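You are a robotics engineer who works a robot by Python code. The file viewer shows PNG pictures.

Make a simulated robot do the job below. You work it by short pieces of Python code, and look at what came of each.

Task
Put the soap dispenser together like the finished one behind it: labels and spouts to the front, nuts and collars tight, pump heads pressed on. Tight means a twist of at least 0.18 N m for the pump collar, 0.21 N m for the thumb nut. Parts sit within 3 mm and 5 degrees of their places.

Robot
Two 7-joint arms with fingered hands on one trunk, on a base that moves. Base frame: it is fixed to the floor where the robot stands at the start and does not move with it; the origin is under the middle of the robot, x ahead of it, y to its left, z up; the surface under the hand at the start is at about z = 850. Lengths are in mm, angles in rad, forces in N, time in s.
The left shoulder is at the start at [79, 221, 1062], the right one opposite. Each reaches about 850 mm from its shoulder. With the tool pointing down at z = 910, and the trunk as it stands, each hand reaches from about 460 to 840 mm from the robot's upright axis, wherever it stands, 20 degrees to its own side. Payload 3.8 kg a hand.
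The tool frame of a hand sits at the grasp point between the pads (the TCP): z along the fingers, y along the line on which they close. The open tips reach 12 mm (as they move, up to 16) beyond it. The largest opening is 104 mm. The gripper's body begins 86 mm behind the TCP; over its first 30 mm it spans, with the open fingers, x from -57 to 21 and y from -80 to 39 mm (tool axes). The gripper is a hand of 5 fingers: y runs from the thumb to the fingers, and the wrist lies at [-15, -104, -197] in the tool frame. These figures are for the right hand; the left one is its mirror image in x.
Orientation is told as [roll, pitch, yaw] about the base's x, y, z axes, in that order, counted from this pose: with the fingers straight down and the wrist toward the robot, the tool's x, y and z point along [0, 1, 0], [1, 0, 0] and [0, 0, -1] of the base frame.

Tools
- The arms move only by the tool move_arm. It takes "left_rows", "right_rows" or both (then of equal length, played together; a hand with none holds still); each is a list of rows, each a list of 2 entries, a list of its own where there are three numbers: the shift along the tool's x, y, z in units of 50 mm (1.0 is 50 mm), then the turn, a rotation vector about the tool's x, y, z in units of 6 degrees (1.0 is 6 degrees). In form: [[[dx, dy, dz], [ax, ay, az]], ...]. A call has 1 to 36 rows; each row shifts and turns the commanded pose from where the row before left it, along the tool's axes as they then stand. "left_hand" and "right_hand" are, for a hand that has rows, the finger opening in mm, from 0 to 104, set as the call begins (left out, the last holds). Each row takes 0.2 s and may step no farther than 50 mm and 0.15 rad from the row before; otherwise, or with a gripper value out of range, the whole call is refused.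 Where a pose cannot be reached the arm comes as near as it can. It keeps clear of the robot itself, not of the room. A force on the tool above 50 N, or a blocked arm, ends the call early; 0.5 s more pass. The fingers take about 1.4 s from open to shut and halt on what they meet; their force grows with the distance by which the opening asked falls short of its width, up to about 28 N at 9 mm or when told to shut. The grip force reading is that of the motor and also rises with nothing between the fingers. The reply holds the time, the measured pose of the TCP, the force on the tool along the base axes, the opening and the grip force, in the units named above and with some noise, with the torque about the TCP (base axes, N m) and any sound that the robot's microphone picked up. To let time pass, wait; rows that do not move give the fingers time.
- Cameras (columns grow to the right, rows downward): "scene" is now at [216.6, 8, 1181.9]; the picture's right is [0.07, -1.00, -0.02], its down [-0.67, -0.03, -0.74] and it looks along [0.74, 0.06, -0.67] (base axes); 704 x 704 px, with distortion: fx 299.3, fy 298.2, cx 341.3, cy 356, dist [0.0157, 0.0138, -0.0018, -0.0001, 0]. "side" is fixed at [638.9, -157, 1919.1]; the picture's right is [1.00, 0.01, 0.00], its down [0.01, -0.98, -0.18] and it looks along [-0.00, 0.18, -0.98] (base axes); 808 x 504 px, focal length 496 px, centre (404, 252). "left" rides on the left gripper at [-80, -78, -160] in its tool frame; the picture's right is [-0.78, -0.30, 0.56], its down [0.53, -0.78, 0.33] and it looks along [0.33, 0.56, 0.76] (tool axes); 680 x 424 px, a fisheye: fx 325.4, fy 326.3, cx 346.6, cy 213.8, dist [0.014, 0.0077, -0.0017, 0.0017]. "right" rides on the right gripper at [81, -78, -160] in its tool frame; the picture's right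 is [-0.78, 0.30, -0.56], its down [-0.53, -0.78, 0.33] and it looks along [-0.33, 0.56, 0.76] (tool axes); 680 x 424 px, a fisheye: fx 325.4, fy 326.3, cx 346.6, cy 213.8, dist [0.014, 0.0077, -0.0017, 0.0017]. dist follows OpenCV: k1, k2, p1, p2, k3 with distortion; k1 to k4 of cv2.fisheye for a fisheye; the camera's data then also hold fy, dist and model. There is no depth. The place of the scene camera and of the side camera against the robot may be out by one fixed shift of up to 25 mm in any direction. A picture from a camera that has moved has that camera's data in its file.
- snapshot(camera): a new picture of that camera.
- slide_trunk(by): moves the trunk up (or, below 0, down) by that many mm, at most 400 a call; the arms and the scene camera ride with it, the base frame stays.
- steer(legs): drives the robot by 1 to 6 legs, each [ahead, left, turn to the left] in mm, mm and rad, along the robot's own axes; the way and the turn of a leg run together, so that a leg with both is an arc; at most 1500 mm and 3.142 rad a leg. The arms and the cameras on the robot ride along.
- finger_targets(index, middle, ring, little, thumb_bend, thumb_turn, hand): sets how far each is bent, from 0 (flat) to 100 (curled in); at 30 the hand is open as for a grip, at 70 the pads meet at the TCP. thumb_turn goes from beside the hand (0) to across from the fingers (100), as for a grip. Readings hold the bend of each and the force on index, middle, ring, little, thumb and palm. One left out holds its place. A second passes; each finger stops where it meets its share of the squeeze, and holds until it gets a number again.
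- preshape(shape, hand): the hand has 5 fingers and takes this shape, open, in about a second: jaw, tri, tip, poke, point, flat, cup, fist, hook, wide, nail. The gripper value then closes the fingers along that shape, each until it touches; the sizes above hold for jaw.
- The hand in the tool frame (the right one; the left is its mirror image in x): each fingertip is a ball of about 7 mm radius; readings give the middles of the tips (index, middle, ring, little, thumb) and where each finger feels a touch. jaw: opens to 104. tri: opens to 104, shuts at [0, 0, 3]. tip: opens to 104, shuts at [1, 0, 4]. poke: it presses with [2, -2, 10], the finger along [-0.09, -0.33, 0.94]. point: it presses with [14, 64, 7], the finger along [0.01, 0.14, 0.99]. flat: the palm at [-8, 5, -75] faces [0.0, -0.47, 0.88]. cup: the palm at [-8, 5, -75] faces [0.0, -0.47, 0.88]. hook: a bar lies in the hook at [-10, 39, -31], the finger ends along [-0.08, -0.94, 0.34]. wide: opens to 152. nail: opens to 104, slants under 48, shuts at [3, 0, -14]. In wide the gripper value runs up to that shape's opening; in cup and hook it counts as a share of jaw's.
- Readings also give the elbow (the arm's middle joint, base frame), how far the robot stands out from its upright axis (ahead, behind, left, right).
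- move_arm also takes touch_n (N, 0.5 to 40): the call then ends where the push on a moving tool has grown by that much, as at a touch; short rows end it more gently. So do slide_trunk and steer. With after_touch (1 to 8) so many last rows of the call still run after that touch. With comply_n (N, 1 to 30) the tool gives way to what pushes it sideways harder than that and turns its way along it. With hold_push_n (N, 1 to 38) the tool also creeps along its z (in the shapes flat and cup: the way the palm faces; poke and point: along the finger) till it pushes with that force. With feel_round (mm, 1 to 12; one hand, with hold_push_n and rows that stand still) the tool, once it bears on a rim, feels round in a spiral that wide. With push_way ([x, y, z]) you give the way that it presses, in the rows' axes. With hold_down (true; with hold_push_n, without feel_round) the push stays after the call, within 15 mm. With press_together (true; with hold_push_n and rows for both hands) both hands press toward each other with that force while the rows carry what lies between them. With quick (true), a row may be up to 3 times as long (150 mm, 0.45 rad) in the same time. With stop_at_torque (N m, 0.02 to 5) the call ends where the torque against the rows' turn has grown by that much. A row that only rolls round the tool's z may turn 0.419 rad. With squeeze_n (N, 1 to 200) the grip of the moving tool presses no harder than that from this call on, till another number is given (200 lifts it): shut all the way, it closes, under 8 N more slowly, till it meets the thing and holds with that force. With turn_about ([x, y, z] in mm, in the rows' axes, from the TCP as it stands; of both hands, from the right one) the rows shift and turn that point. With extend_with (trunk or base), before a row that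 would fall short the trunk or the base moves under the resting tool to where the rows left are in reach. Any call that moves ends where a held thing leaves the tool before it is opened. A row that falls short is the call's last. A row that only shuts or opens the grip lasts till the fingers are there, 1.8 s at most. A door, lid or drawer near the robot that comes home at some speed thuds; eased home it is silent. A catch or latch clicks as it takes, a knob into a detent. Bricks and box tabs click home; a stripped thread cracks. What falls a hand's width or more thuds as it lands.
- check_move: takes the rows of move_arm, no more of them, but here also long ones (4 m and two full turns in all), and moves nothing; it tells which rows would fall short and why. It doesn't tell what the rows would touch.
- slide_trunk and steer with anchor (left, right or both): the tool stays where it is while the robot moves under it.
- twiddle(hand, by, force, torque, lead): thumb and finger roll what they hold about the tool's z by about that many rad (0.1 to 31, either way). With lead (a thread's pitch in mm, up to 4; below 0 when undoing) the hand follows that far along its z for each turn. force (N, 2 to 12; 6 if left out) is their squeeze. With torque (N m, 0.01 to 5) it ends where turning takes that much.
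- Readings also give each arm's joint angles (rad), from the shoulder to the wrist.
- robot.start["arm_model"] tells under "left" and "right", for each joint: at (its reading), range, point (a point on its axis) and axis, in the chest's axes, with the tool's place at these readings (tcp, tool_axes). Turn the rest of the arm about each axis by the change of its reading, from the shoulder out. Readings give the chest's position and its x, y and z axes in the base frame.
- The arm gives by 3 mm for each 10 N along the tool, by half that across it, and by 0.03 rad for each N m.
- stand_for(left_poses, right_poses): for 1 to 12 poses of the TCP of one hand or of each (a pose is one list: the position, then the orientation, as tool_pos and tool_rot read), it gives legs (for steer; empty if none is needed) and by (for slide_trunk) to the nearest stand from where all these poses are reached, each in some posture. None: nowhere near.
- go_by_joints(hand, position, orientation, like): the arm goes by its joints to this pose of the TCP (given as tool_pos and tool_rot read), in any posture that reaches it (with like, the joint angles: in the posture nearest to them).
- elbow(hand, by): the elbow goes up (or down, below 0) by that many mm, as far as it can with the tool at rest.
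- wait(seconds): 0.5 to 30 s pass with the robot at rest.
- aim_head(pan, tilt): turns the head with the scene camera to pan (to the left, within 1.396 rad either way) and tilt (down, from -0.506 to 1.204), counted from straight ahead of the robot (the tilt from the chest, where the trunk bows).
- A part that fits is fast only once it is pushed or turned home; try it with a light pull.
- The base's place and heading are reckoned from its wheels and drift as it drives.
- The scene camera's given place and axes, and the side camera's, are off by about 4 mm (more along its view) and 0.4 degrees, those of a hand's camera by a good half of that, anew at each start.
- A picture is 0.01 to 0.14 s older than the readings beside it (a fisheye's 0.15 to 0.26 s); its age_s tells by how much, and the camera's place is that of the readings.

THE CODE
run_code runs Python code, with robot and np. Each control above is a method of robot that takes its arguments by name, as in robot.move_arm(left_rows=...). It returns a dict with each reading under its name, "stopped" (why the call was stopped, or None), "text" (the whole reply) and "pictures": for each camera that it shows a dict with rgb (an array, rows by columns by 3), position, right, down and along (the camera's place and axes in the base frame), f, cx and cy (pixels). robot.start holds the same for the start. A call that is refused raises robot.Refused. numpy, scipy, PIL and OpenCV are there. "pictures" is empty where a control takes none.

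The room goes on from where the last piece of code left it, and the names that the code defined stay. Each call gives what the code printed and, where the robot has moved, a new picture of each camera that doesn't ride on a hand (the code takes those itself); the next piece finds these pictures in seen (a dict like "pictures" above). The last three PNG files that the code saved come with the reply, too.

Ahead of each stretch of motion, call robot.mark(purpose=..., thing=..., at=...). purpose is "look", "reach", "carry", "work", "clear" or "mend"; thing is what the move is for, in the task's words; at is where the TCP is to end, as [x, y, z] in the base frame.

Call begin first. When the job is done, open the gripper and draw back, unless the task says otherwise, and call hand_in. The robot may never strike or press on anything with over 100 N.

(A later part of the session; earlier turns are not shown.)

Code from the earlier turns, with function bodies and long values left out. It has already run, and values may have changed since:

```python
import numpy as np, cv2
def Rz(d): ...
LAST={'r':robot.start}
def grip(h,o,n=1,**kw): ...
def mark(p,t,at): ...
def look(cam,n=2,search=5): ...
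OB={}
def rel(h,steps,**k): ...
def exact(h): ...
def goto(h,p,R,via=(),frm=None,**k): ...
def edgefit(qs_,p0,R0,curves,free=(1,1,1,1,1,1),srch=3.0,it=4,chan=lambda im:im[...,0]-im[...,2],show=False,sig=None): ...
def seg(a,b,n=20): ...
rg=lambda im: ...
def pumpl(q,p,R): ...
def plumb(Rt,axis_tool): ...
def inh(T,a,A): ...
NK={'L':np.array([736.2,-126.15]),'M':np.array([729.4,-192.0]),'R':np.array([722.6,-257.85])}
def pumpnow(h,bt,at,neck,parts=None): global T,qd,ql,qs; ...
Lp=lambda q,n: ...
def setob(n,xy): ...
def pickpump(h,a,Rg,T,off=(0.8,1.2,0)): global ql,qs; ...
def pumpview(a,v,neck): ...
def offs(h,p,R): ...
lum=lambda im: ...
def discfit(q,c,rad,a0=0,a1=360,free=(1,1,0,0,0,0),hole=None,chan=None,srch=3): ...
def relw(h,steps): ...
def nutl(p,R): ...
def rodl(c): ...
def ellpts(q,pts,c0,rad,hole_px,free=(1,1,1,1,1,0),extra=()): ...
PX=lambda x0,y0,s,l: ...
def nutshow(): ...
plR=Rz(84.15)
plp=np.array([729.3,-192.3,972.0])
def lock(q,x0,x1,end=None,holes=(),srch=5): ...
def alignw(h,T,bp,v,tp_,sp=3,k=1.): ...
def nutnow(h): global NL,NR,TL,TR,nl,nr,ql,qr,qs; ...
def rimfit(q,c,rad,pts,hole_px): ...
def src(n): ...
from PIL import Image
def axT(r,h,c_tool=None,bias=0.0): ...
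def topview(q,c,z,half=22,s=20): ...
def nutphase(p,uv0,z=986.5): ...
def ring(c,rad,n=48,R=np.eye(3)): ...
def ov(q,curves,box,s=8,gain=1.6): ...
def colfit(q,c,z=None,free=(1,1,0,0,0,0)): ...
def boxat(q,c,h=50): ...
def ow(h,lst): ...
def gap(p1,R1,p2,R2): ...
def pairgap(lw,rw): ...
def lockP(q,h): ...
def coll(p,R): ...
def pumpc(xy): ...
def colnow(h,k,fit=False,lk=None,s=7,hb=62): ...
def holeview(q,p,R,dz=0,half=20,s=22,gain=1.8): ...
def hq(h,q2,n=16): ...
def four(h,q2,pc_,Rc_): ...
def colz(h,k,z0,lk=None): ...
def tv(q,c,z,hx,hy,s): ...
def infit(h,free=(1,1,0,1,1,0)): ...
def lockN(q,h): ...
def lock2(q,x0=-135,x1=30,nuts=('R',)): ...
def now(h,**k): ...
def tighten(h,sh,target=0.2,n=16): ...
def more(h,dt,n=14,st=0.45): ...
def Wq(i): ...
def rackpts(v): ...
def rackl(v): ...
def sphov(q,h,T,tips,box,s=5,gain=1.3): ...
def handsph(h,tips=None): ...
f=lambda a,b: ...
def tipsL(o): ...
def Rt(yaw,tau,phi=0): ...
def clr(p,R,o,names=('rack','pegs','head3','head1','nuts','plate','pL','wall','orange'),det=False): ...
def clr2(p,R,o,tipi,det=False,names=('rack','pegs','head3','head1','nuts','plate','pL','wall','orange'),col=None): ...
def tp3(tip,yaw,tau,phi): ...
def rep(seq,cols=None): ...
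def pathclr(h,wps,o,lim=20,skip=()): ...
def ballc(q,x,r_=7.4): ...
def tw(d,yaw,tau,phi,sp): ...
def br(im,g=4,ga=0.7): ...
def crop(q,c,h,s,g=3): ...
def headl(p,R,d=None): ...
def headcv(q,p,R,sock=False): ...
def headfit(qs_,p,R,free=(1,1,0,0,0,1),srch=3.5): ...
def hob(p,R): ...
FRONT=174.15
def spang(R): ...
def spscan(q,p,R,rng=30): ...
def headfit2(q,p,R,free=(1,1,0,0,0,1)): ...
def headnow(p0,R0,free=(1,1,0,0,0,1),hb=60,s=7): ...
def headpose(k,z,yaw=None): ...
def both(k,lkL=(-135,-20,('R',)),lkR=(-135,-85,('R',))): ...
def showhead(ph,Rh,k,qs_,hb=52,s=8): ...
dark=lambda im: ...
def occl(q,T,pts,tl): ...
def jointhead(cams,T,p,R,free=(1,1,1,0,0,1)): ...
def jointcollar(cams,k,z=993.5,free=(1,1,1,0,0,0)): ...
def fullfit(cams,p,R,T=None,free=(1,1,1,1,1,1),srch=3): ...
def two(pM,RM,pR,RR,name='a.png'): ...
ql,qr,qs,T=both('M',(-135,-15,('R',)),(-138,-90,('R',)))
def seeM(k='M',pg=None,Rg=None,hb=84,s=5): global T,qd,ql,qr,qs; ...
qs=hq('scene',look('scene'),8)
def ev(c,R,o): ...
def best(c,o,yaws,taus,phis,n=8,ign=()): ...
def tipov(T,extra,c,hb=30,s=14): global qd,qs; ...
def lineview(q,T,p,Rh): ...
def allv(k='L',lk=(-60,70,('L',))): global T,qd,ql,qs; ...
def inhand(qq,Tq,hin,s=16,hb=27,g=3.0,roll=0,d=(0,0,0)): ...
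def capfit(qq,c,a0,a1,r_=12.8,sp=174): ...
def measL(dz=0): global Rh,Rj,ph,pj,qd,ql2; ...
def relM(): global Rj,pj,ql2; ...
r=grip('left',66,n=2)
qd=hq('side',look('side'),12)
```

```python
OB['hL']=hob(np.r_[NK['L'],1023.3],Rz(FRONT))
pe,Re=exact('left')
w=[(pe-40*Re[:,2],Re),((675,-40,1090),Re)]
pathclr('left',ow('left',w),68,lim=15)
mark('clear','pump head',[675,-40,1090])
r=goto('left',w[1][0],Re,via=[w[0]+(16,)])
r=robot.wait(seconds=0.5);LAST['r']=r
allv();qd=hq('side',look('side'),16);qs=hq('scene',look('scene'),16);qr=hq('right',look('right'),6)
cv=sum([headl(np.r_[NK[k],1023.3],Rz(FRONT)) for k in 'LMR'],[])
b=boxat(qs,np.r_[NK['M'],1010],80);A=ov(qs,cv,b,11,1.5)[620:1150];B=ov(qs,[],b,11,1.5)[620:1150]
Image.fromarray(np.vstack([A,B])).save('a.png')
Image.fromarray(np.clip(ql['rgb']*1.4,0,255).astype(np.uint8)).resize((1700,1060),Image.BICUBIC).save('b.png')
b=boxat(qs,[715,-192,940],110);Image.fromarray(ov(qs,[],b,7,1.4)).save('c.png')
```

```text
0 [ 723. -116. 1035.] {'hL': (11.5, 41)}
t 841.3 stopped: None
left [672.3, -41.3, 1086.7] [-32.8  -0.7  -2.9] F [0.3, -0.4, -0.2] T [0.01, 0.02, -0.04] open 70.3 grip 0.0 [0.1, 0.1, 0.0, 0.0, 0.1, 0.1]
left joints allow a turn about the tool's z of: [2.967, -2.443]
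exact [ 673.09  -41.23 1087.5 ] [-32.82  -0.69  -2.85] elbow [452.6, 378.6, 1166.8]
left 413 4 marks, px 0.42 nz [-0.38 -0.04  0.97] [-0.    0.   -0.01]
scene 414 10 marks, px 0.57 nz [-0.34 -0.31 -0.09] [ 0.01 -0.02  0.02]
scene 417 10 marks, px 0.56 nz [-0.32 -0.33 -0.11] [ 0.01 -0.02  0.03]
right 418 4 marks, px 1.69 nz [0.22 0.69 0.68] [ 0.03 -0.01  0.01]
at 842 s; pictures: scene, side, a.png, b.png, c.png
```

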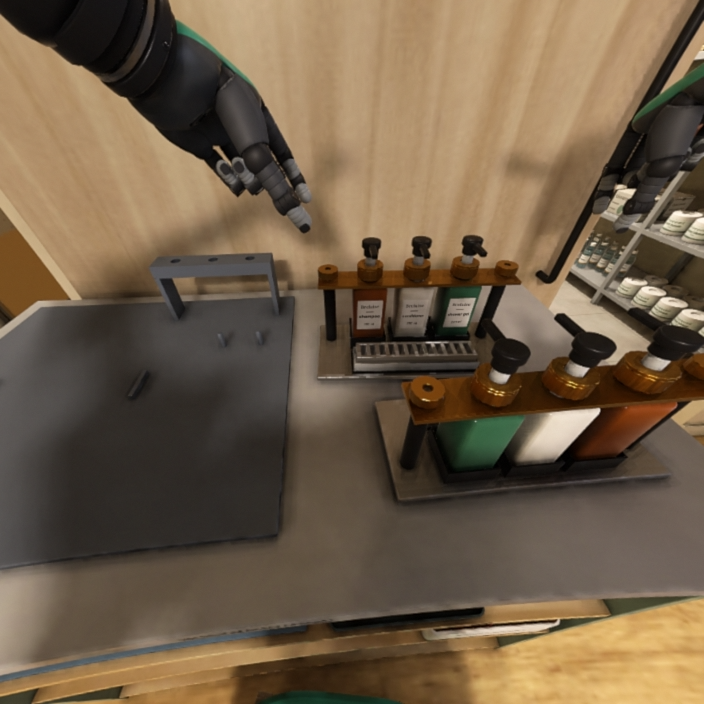

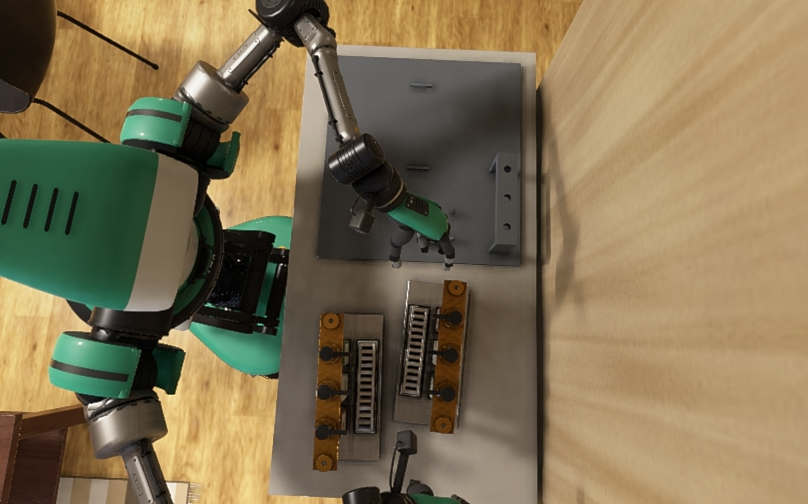

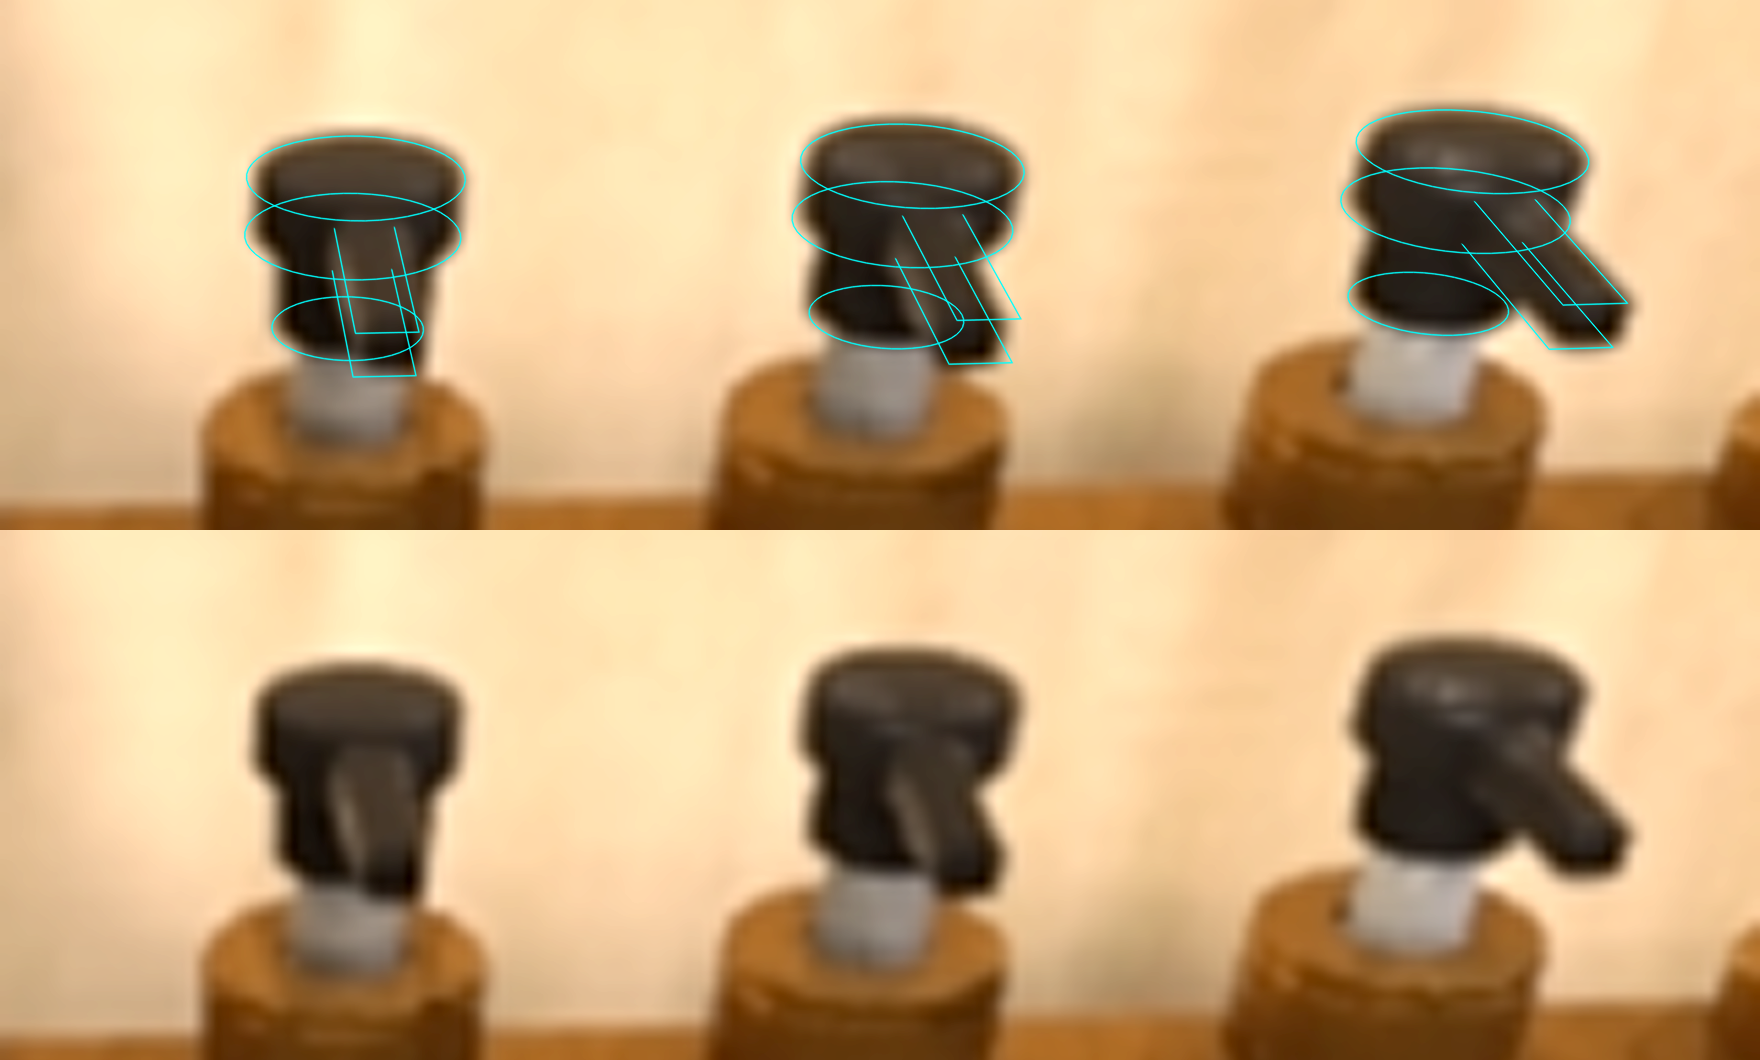

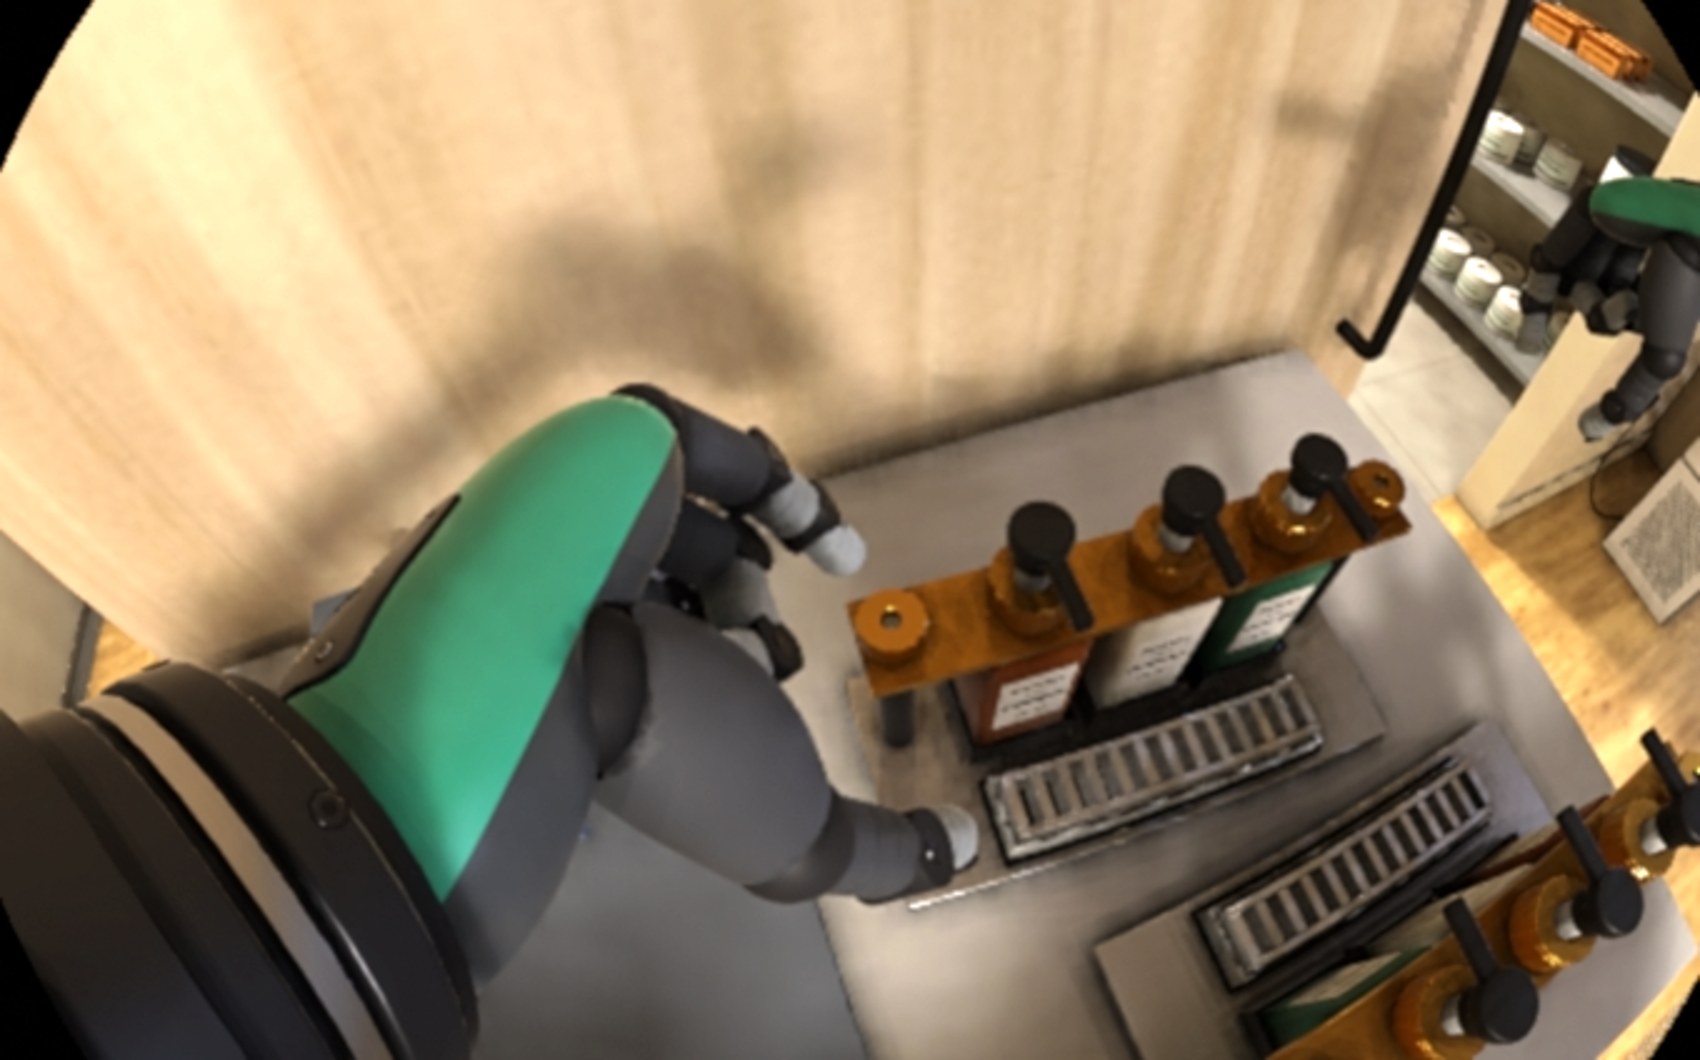

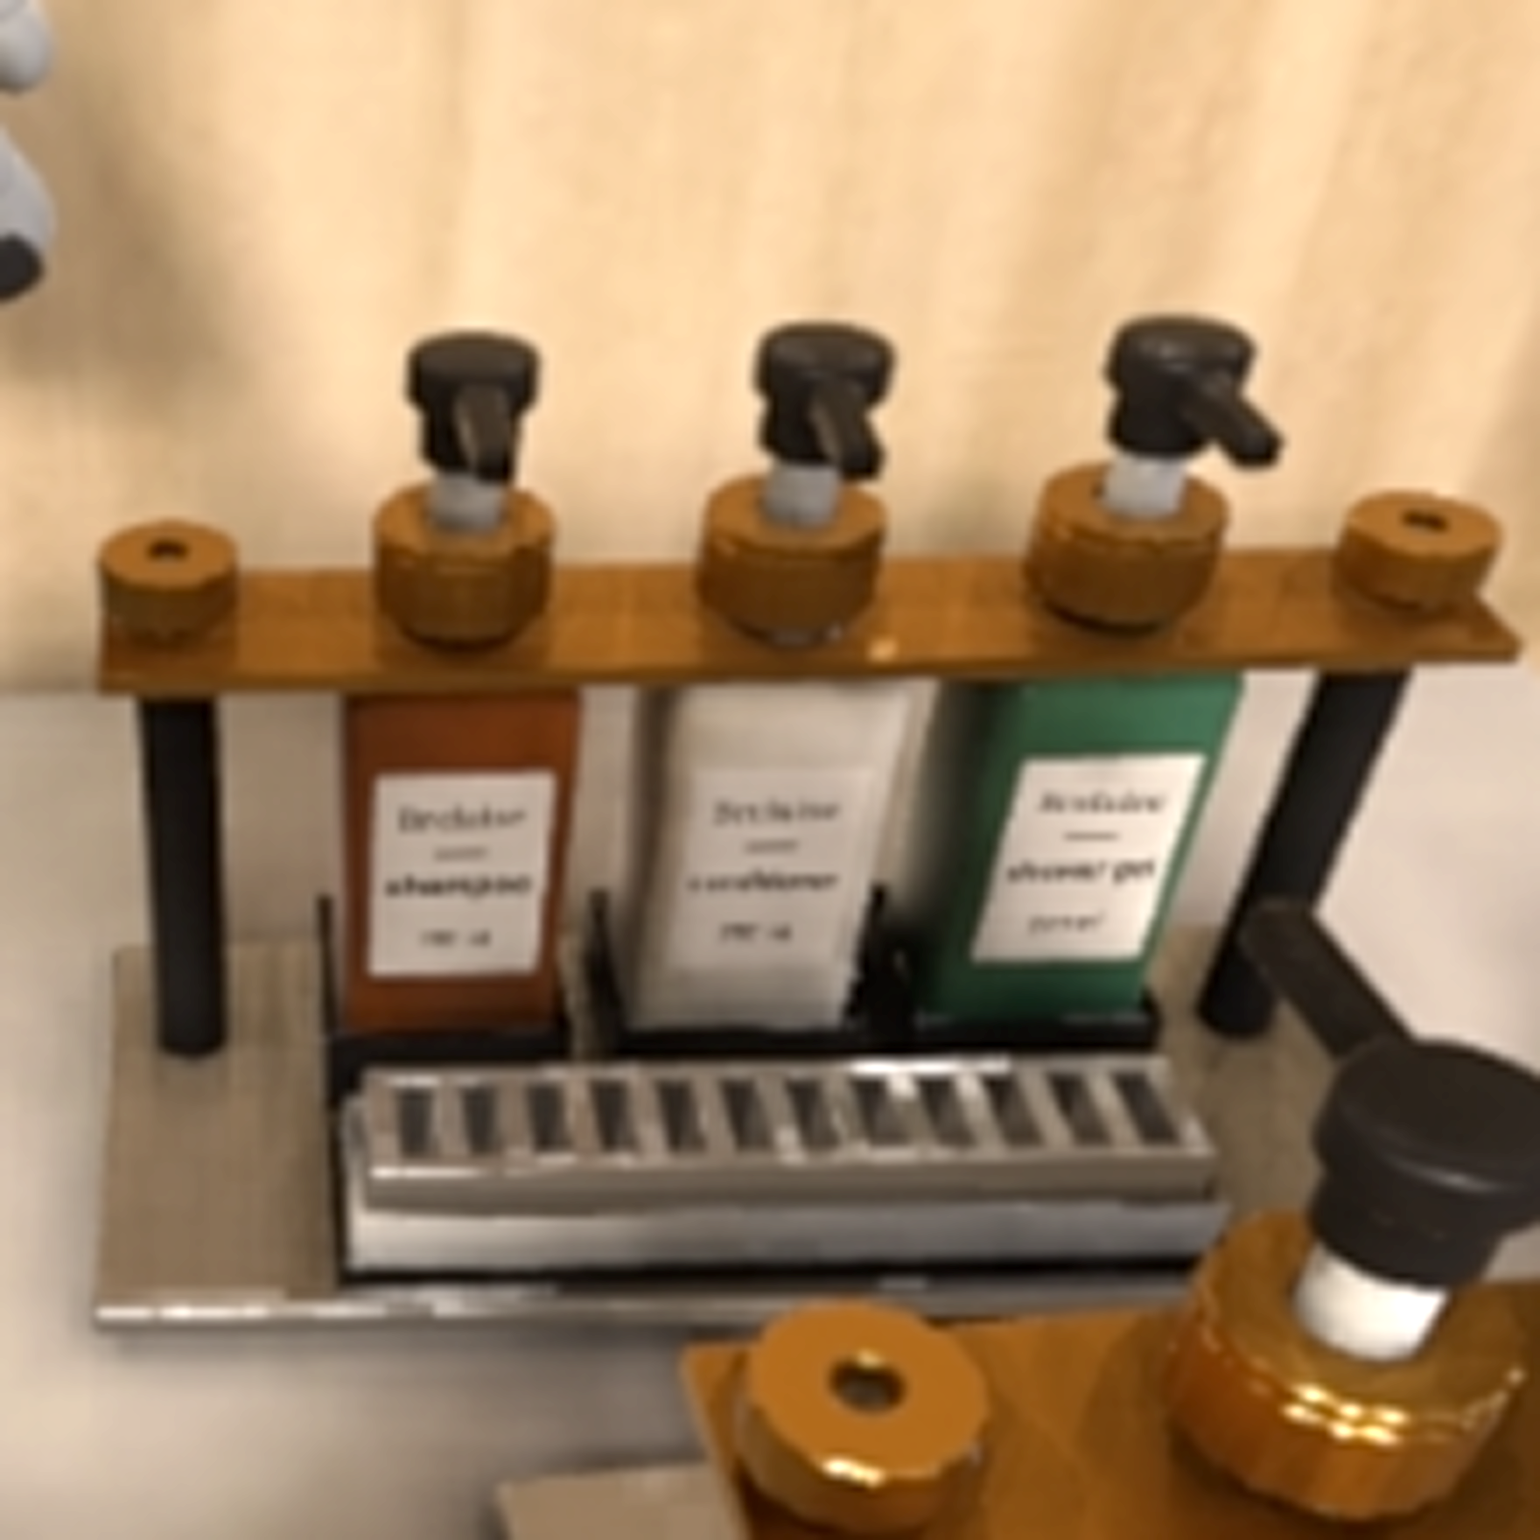

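```python
for k in 'LMR':
    out=[]
    for qq in (ql,qd):
        try:
            pj,Rj=headfit2(qq,np.r_[NK[k],1023.3],Rz(174));out.append((np.round(pj[:2]-NK[k],1),round(spang(Rj)%360,1)))
        except Exception as e: out.append('fail')
    print('>>',k,out)
b=boxat(qd,[625,-225,950],105);Image.fromarray(ov(qd,[],b,8,1.7)).save('a.png')
im=np.clip(ql['rgb']*1.7,0,255).astype(np.uint8)[160:424,330:680];Image.fromarray(im).resize((1750,1320),Image.BICUBIC).save('b.png')
Image.fromarray(np.clip(qr['rgb']*1.5,0,255).astype(np.uint8)[130:424,0:340]).resize((1530,1323),Image.BICUBIC).save('c.png')
r=LAST['r'];print({k:r[k] for k in ('left_opening','right_opening','left_finger forces','right_finger forces','right_tool_pos','right_force')})
```

```text
edgefit [ 735.76 -125.84 1023.3 ] [  0.   0. 174.] n 43 med px 0.18
edgefit [ 735.74 -125.87 1023.3 ] [  0.     0.   175.29] n 68 med px 0.15
edgefit [ 735.58 -127.24 1023.3 ] [  0.   0. 174.] n 43 med px 0.13
edgefit [ 735.58 -127.18 1023.3 ] [  0.     0.   174.83] n 83 med px 0.13
>> L [(array([-0.5,  0.3]), np.float64(175.3)), (array([-0.6, -1. ]), np.float64(174.8))]
edgefit [ 728.75 -191.37 1023.3 ] [  0.   0. 174.] n 43 med px 0.2
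edgefit [ 728.7  -191.41 1023.3 ] [  0.    0.  173.1] n 83 med px 0.32
edgefit [ 728.43 -192.87 1023.3 ] [  0.   0. 174.] n 41 med px 0.16
edgefit [ 728.4  -192.76 1023.3 ] [  0.     0.   170.96] n 82 med px 0.19
>> M [(array([-0.7,  0.6]), np.float64(173.1)), (array([-1. , -0.8]), np.float64(171.0))]
edgefit [ 722.55 -257.47 1023.3 ] [  0.   0. 174.] n 43 med px 0.22
edgefit [ 722.27 -257.61 1023.3 ] [  0.     0.   177.18] n 76 med px 0.29
edgefit [ 722.31 -258.47 1023.3 ] [  0.   0. 174.] n 39 med px 0.08
edgefit [ 722.31 -258.47 1023.3 ] [  0.     0.   175.85] n 75 med px 0.13
>> R [(array([-0.3,  0.2]), np.float64(177.2)), (array([-0.3, -0.6]), np.float64(175.8))]
{'left_opening': 70.3, 'right_opening': 48.9, 'left_finger forces': [0.0, 0.1, 0.1, 0.1, 0.1, 0.0], 'right_finger forces': [0.0, 0.0, 0.0, 0.0, 0.0, 0.0], 'right_tool_pos': [699.7, -411.7, 1049.6], 'right_force': [-0.2, 0.8, -0.1]}
at 842 s; pictures: a.png, b.png, c.png
```

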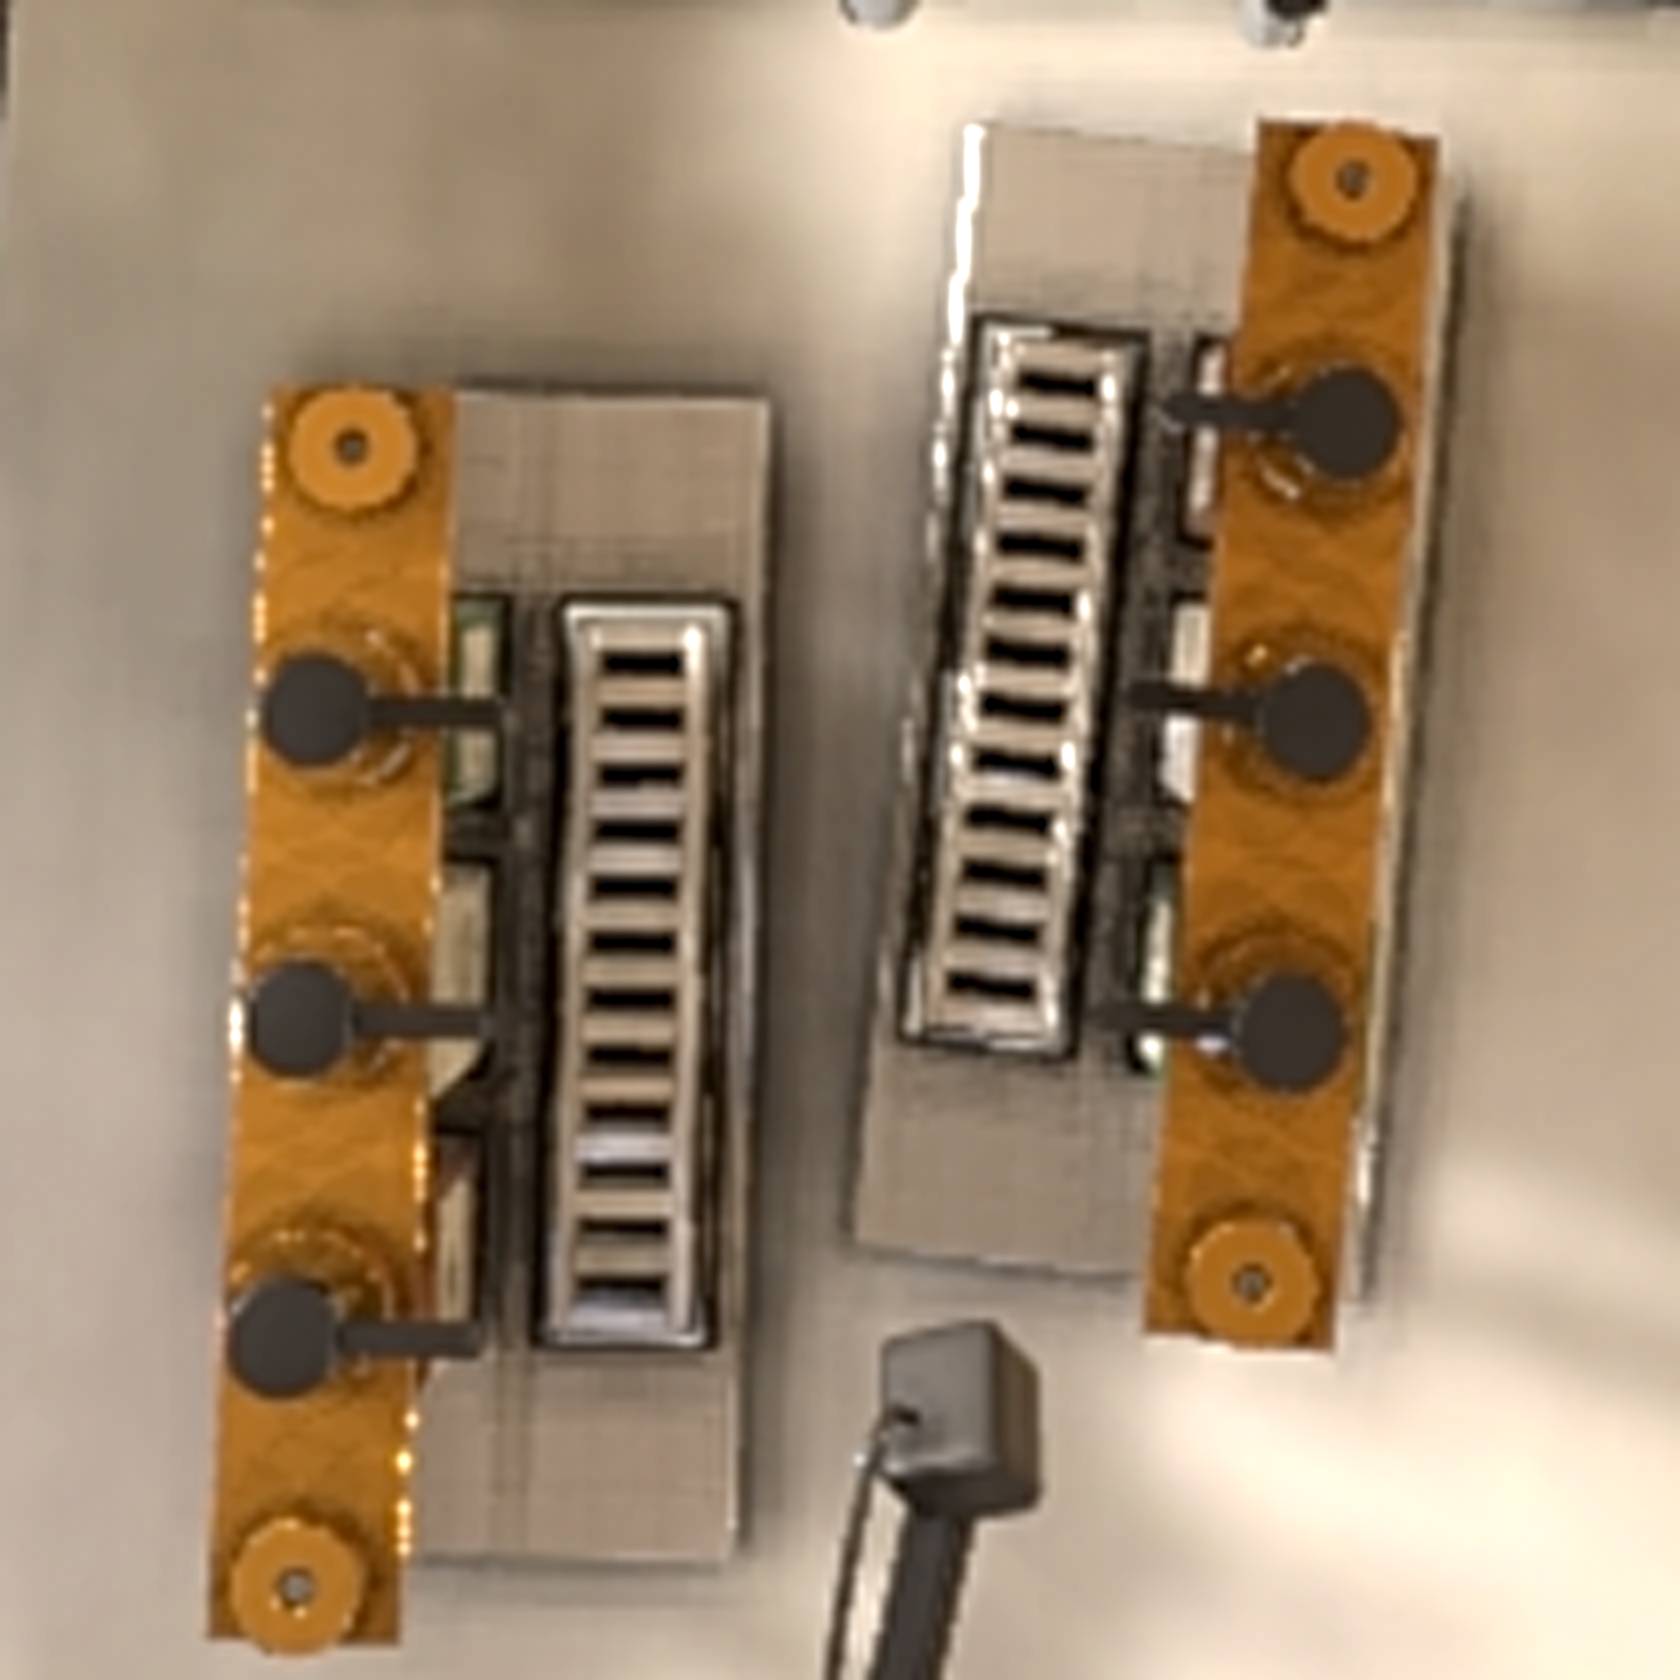

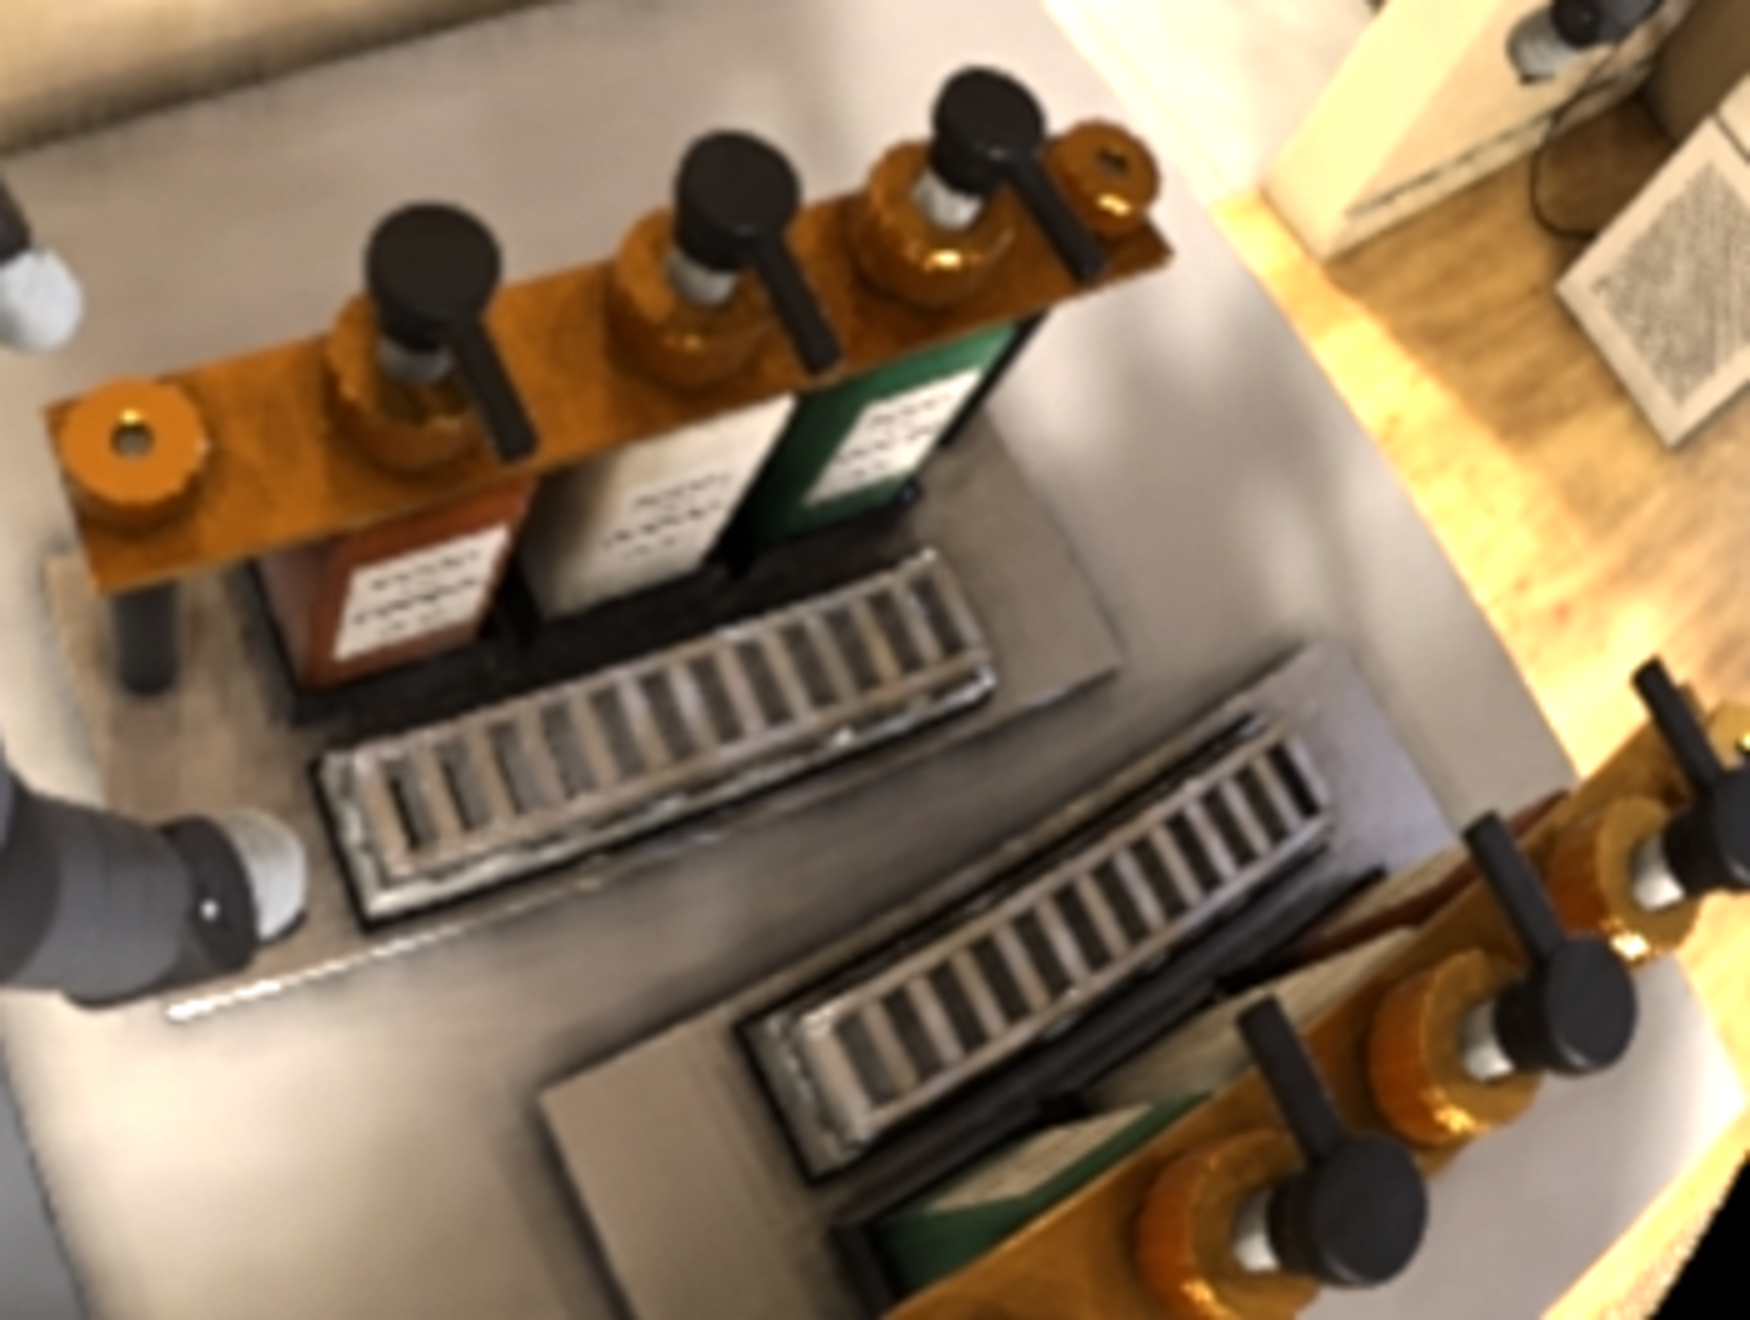

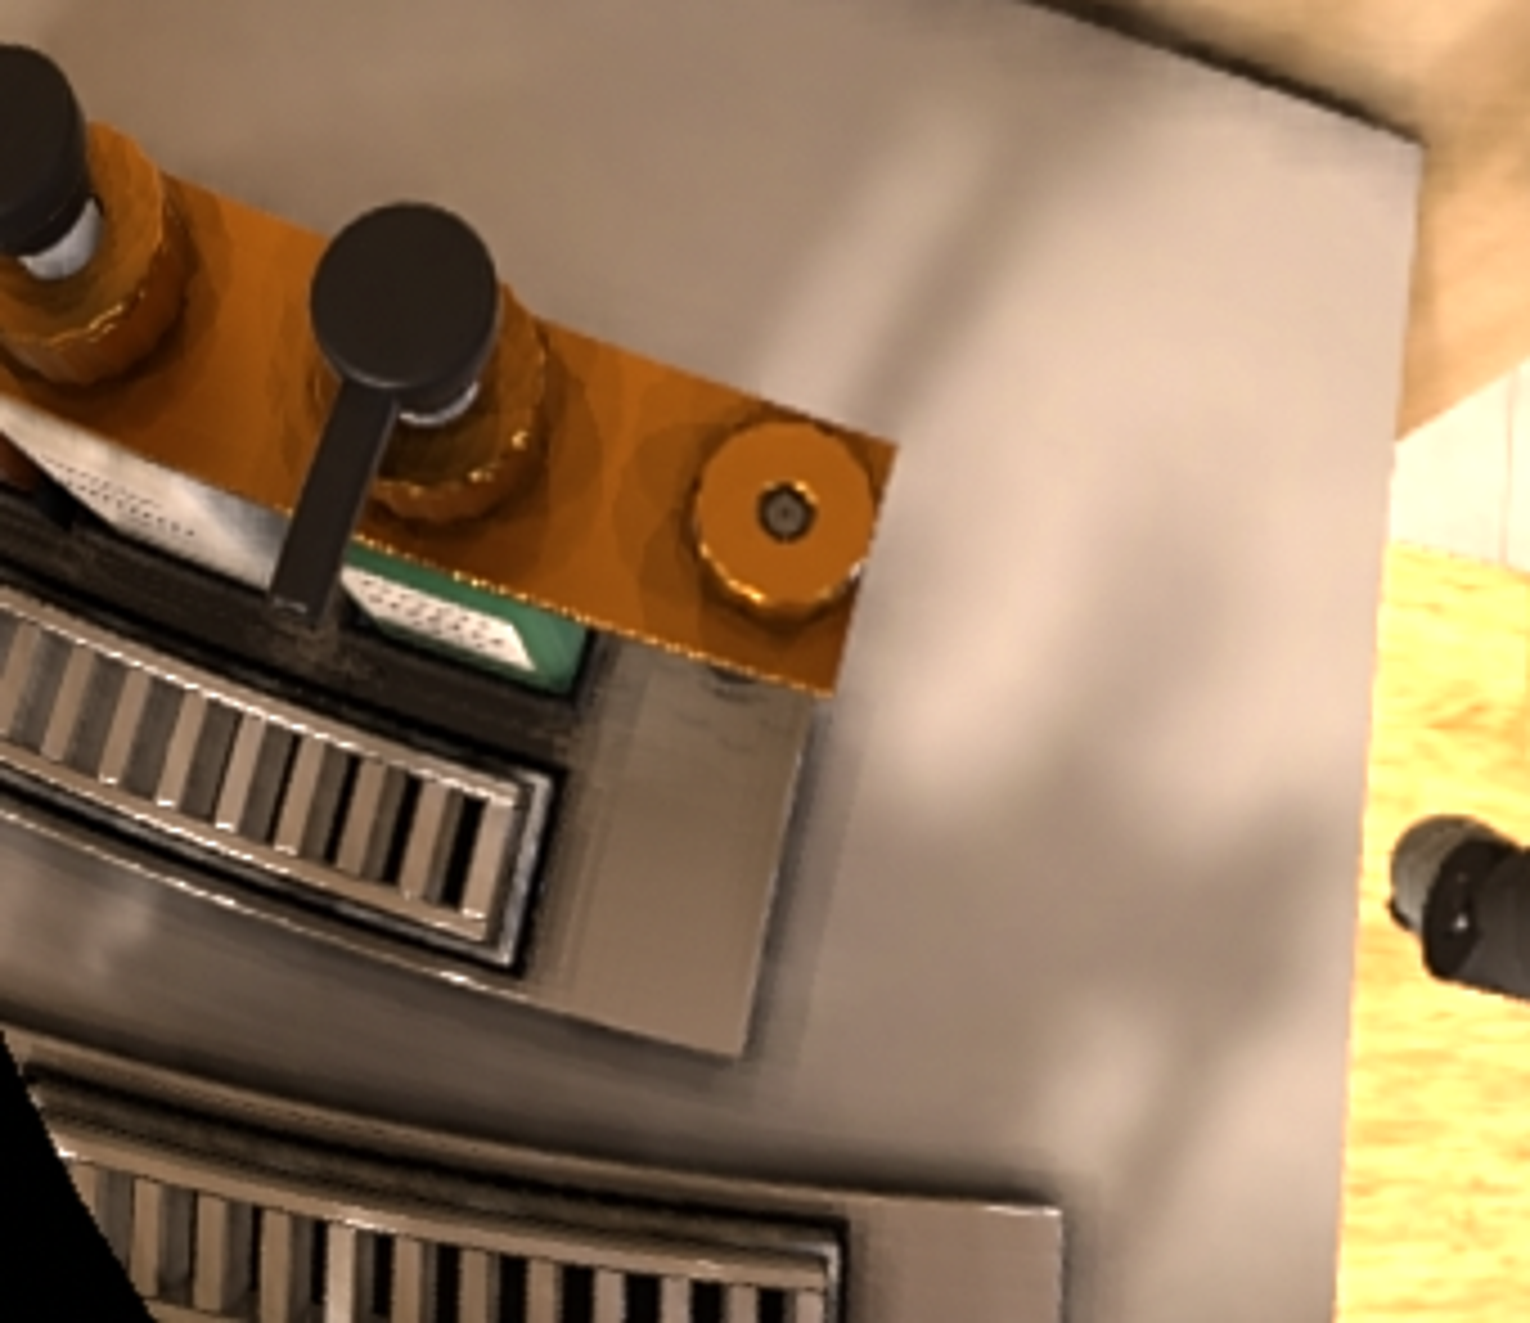

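```python
qr=hq('right',look('right'),12)
cvp=lambda j:[seg((-135,-22,0),(-40,-22,0),40),seg((-135,22,0),(-40,22,0),40)]
pj,Rj=headfit2(qr,np.r_[NK['R'],1023.3],Rz(175));print('>> R head',pj[:2]-NK['R'],spang(Rj)%360)
a,A=edgefit([qr],plp,plR,cvp,free=(1,0,0,0,0,1),chan=rg,srch=4,it=5);print('>> plate',np.degrees(np.arctan2(A[1,0],A[0,0]))+90)
print(OB['green'])
cv=headl(pj,Rj)
b=boxat(qr,np.r_[NK['R']+np.array([-22,0]),985],75)
Image.fromarray(ov(qr,cv,b,11,2.4)).save('a.png');print(b)
```

```text
right 419 4 marks, px 1.70 nz [0.21 0.68 0.68] [ 0.03 -0.01  0.01]
edgefit [ 722.49 -259.   1023.3 ] [  0.   0. 175.] n 43 med px 0.1
edgefit [ 722.49 -259.   1023.3 ] [  0.     0.   174.53] n 82 med px 0.14
>> R head [-0.11 -1.15] 174.53020496579484
edgefit [ 728.08 -192.3   972.  ] [ 0.    0.   84.38] n 63 med px 0.31
>> plate 174.37706608430847
[('b', np.float64(722.5951340646842), np.float64(-257.8493264931569), -5.9, 23, 23, 860, 967), ('c', np.float64(722.5951340646842), np.float64(-257.8493264931569), 12, 967, 989)]
(12, 173, 162, 323)
at 842 s; pictures: a.png
```

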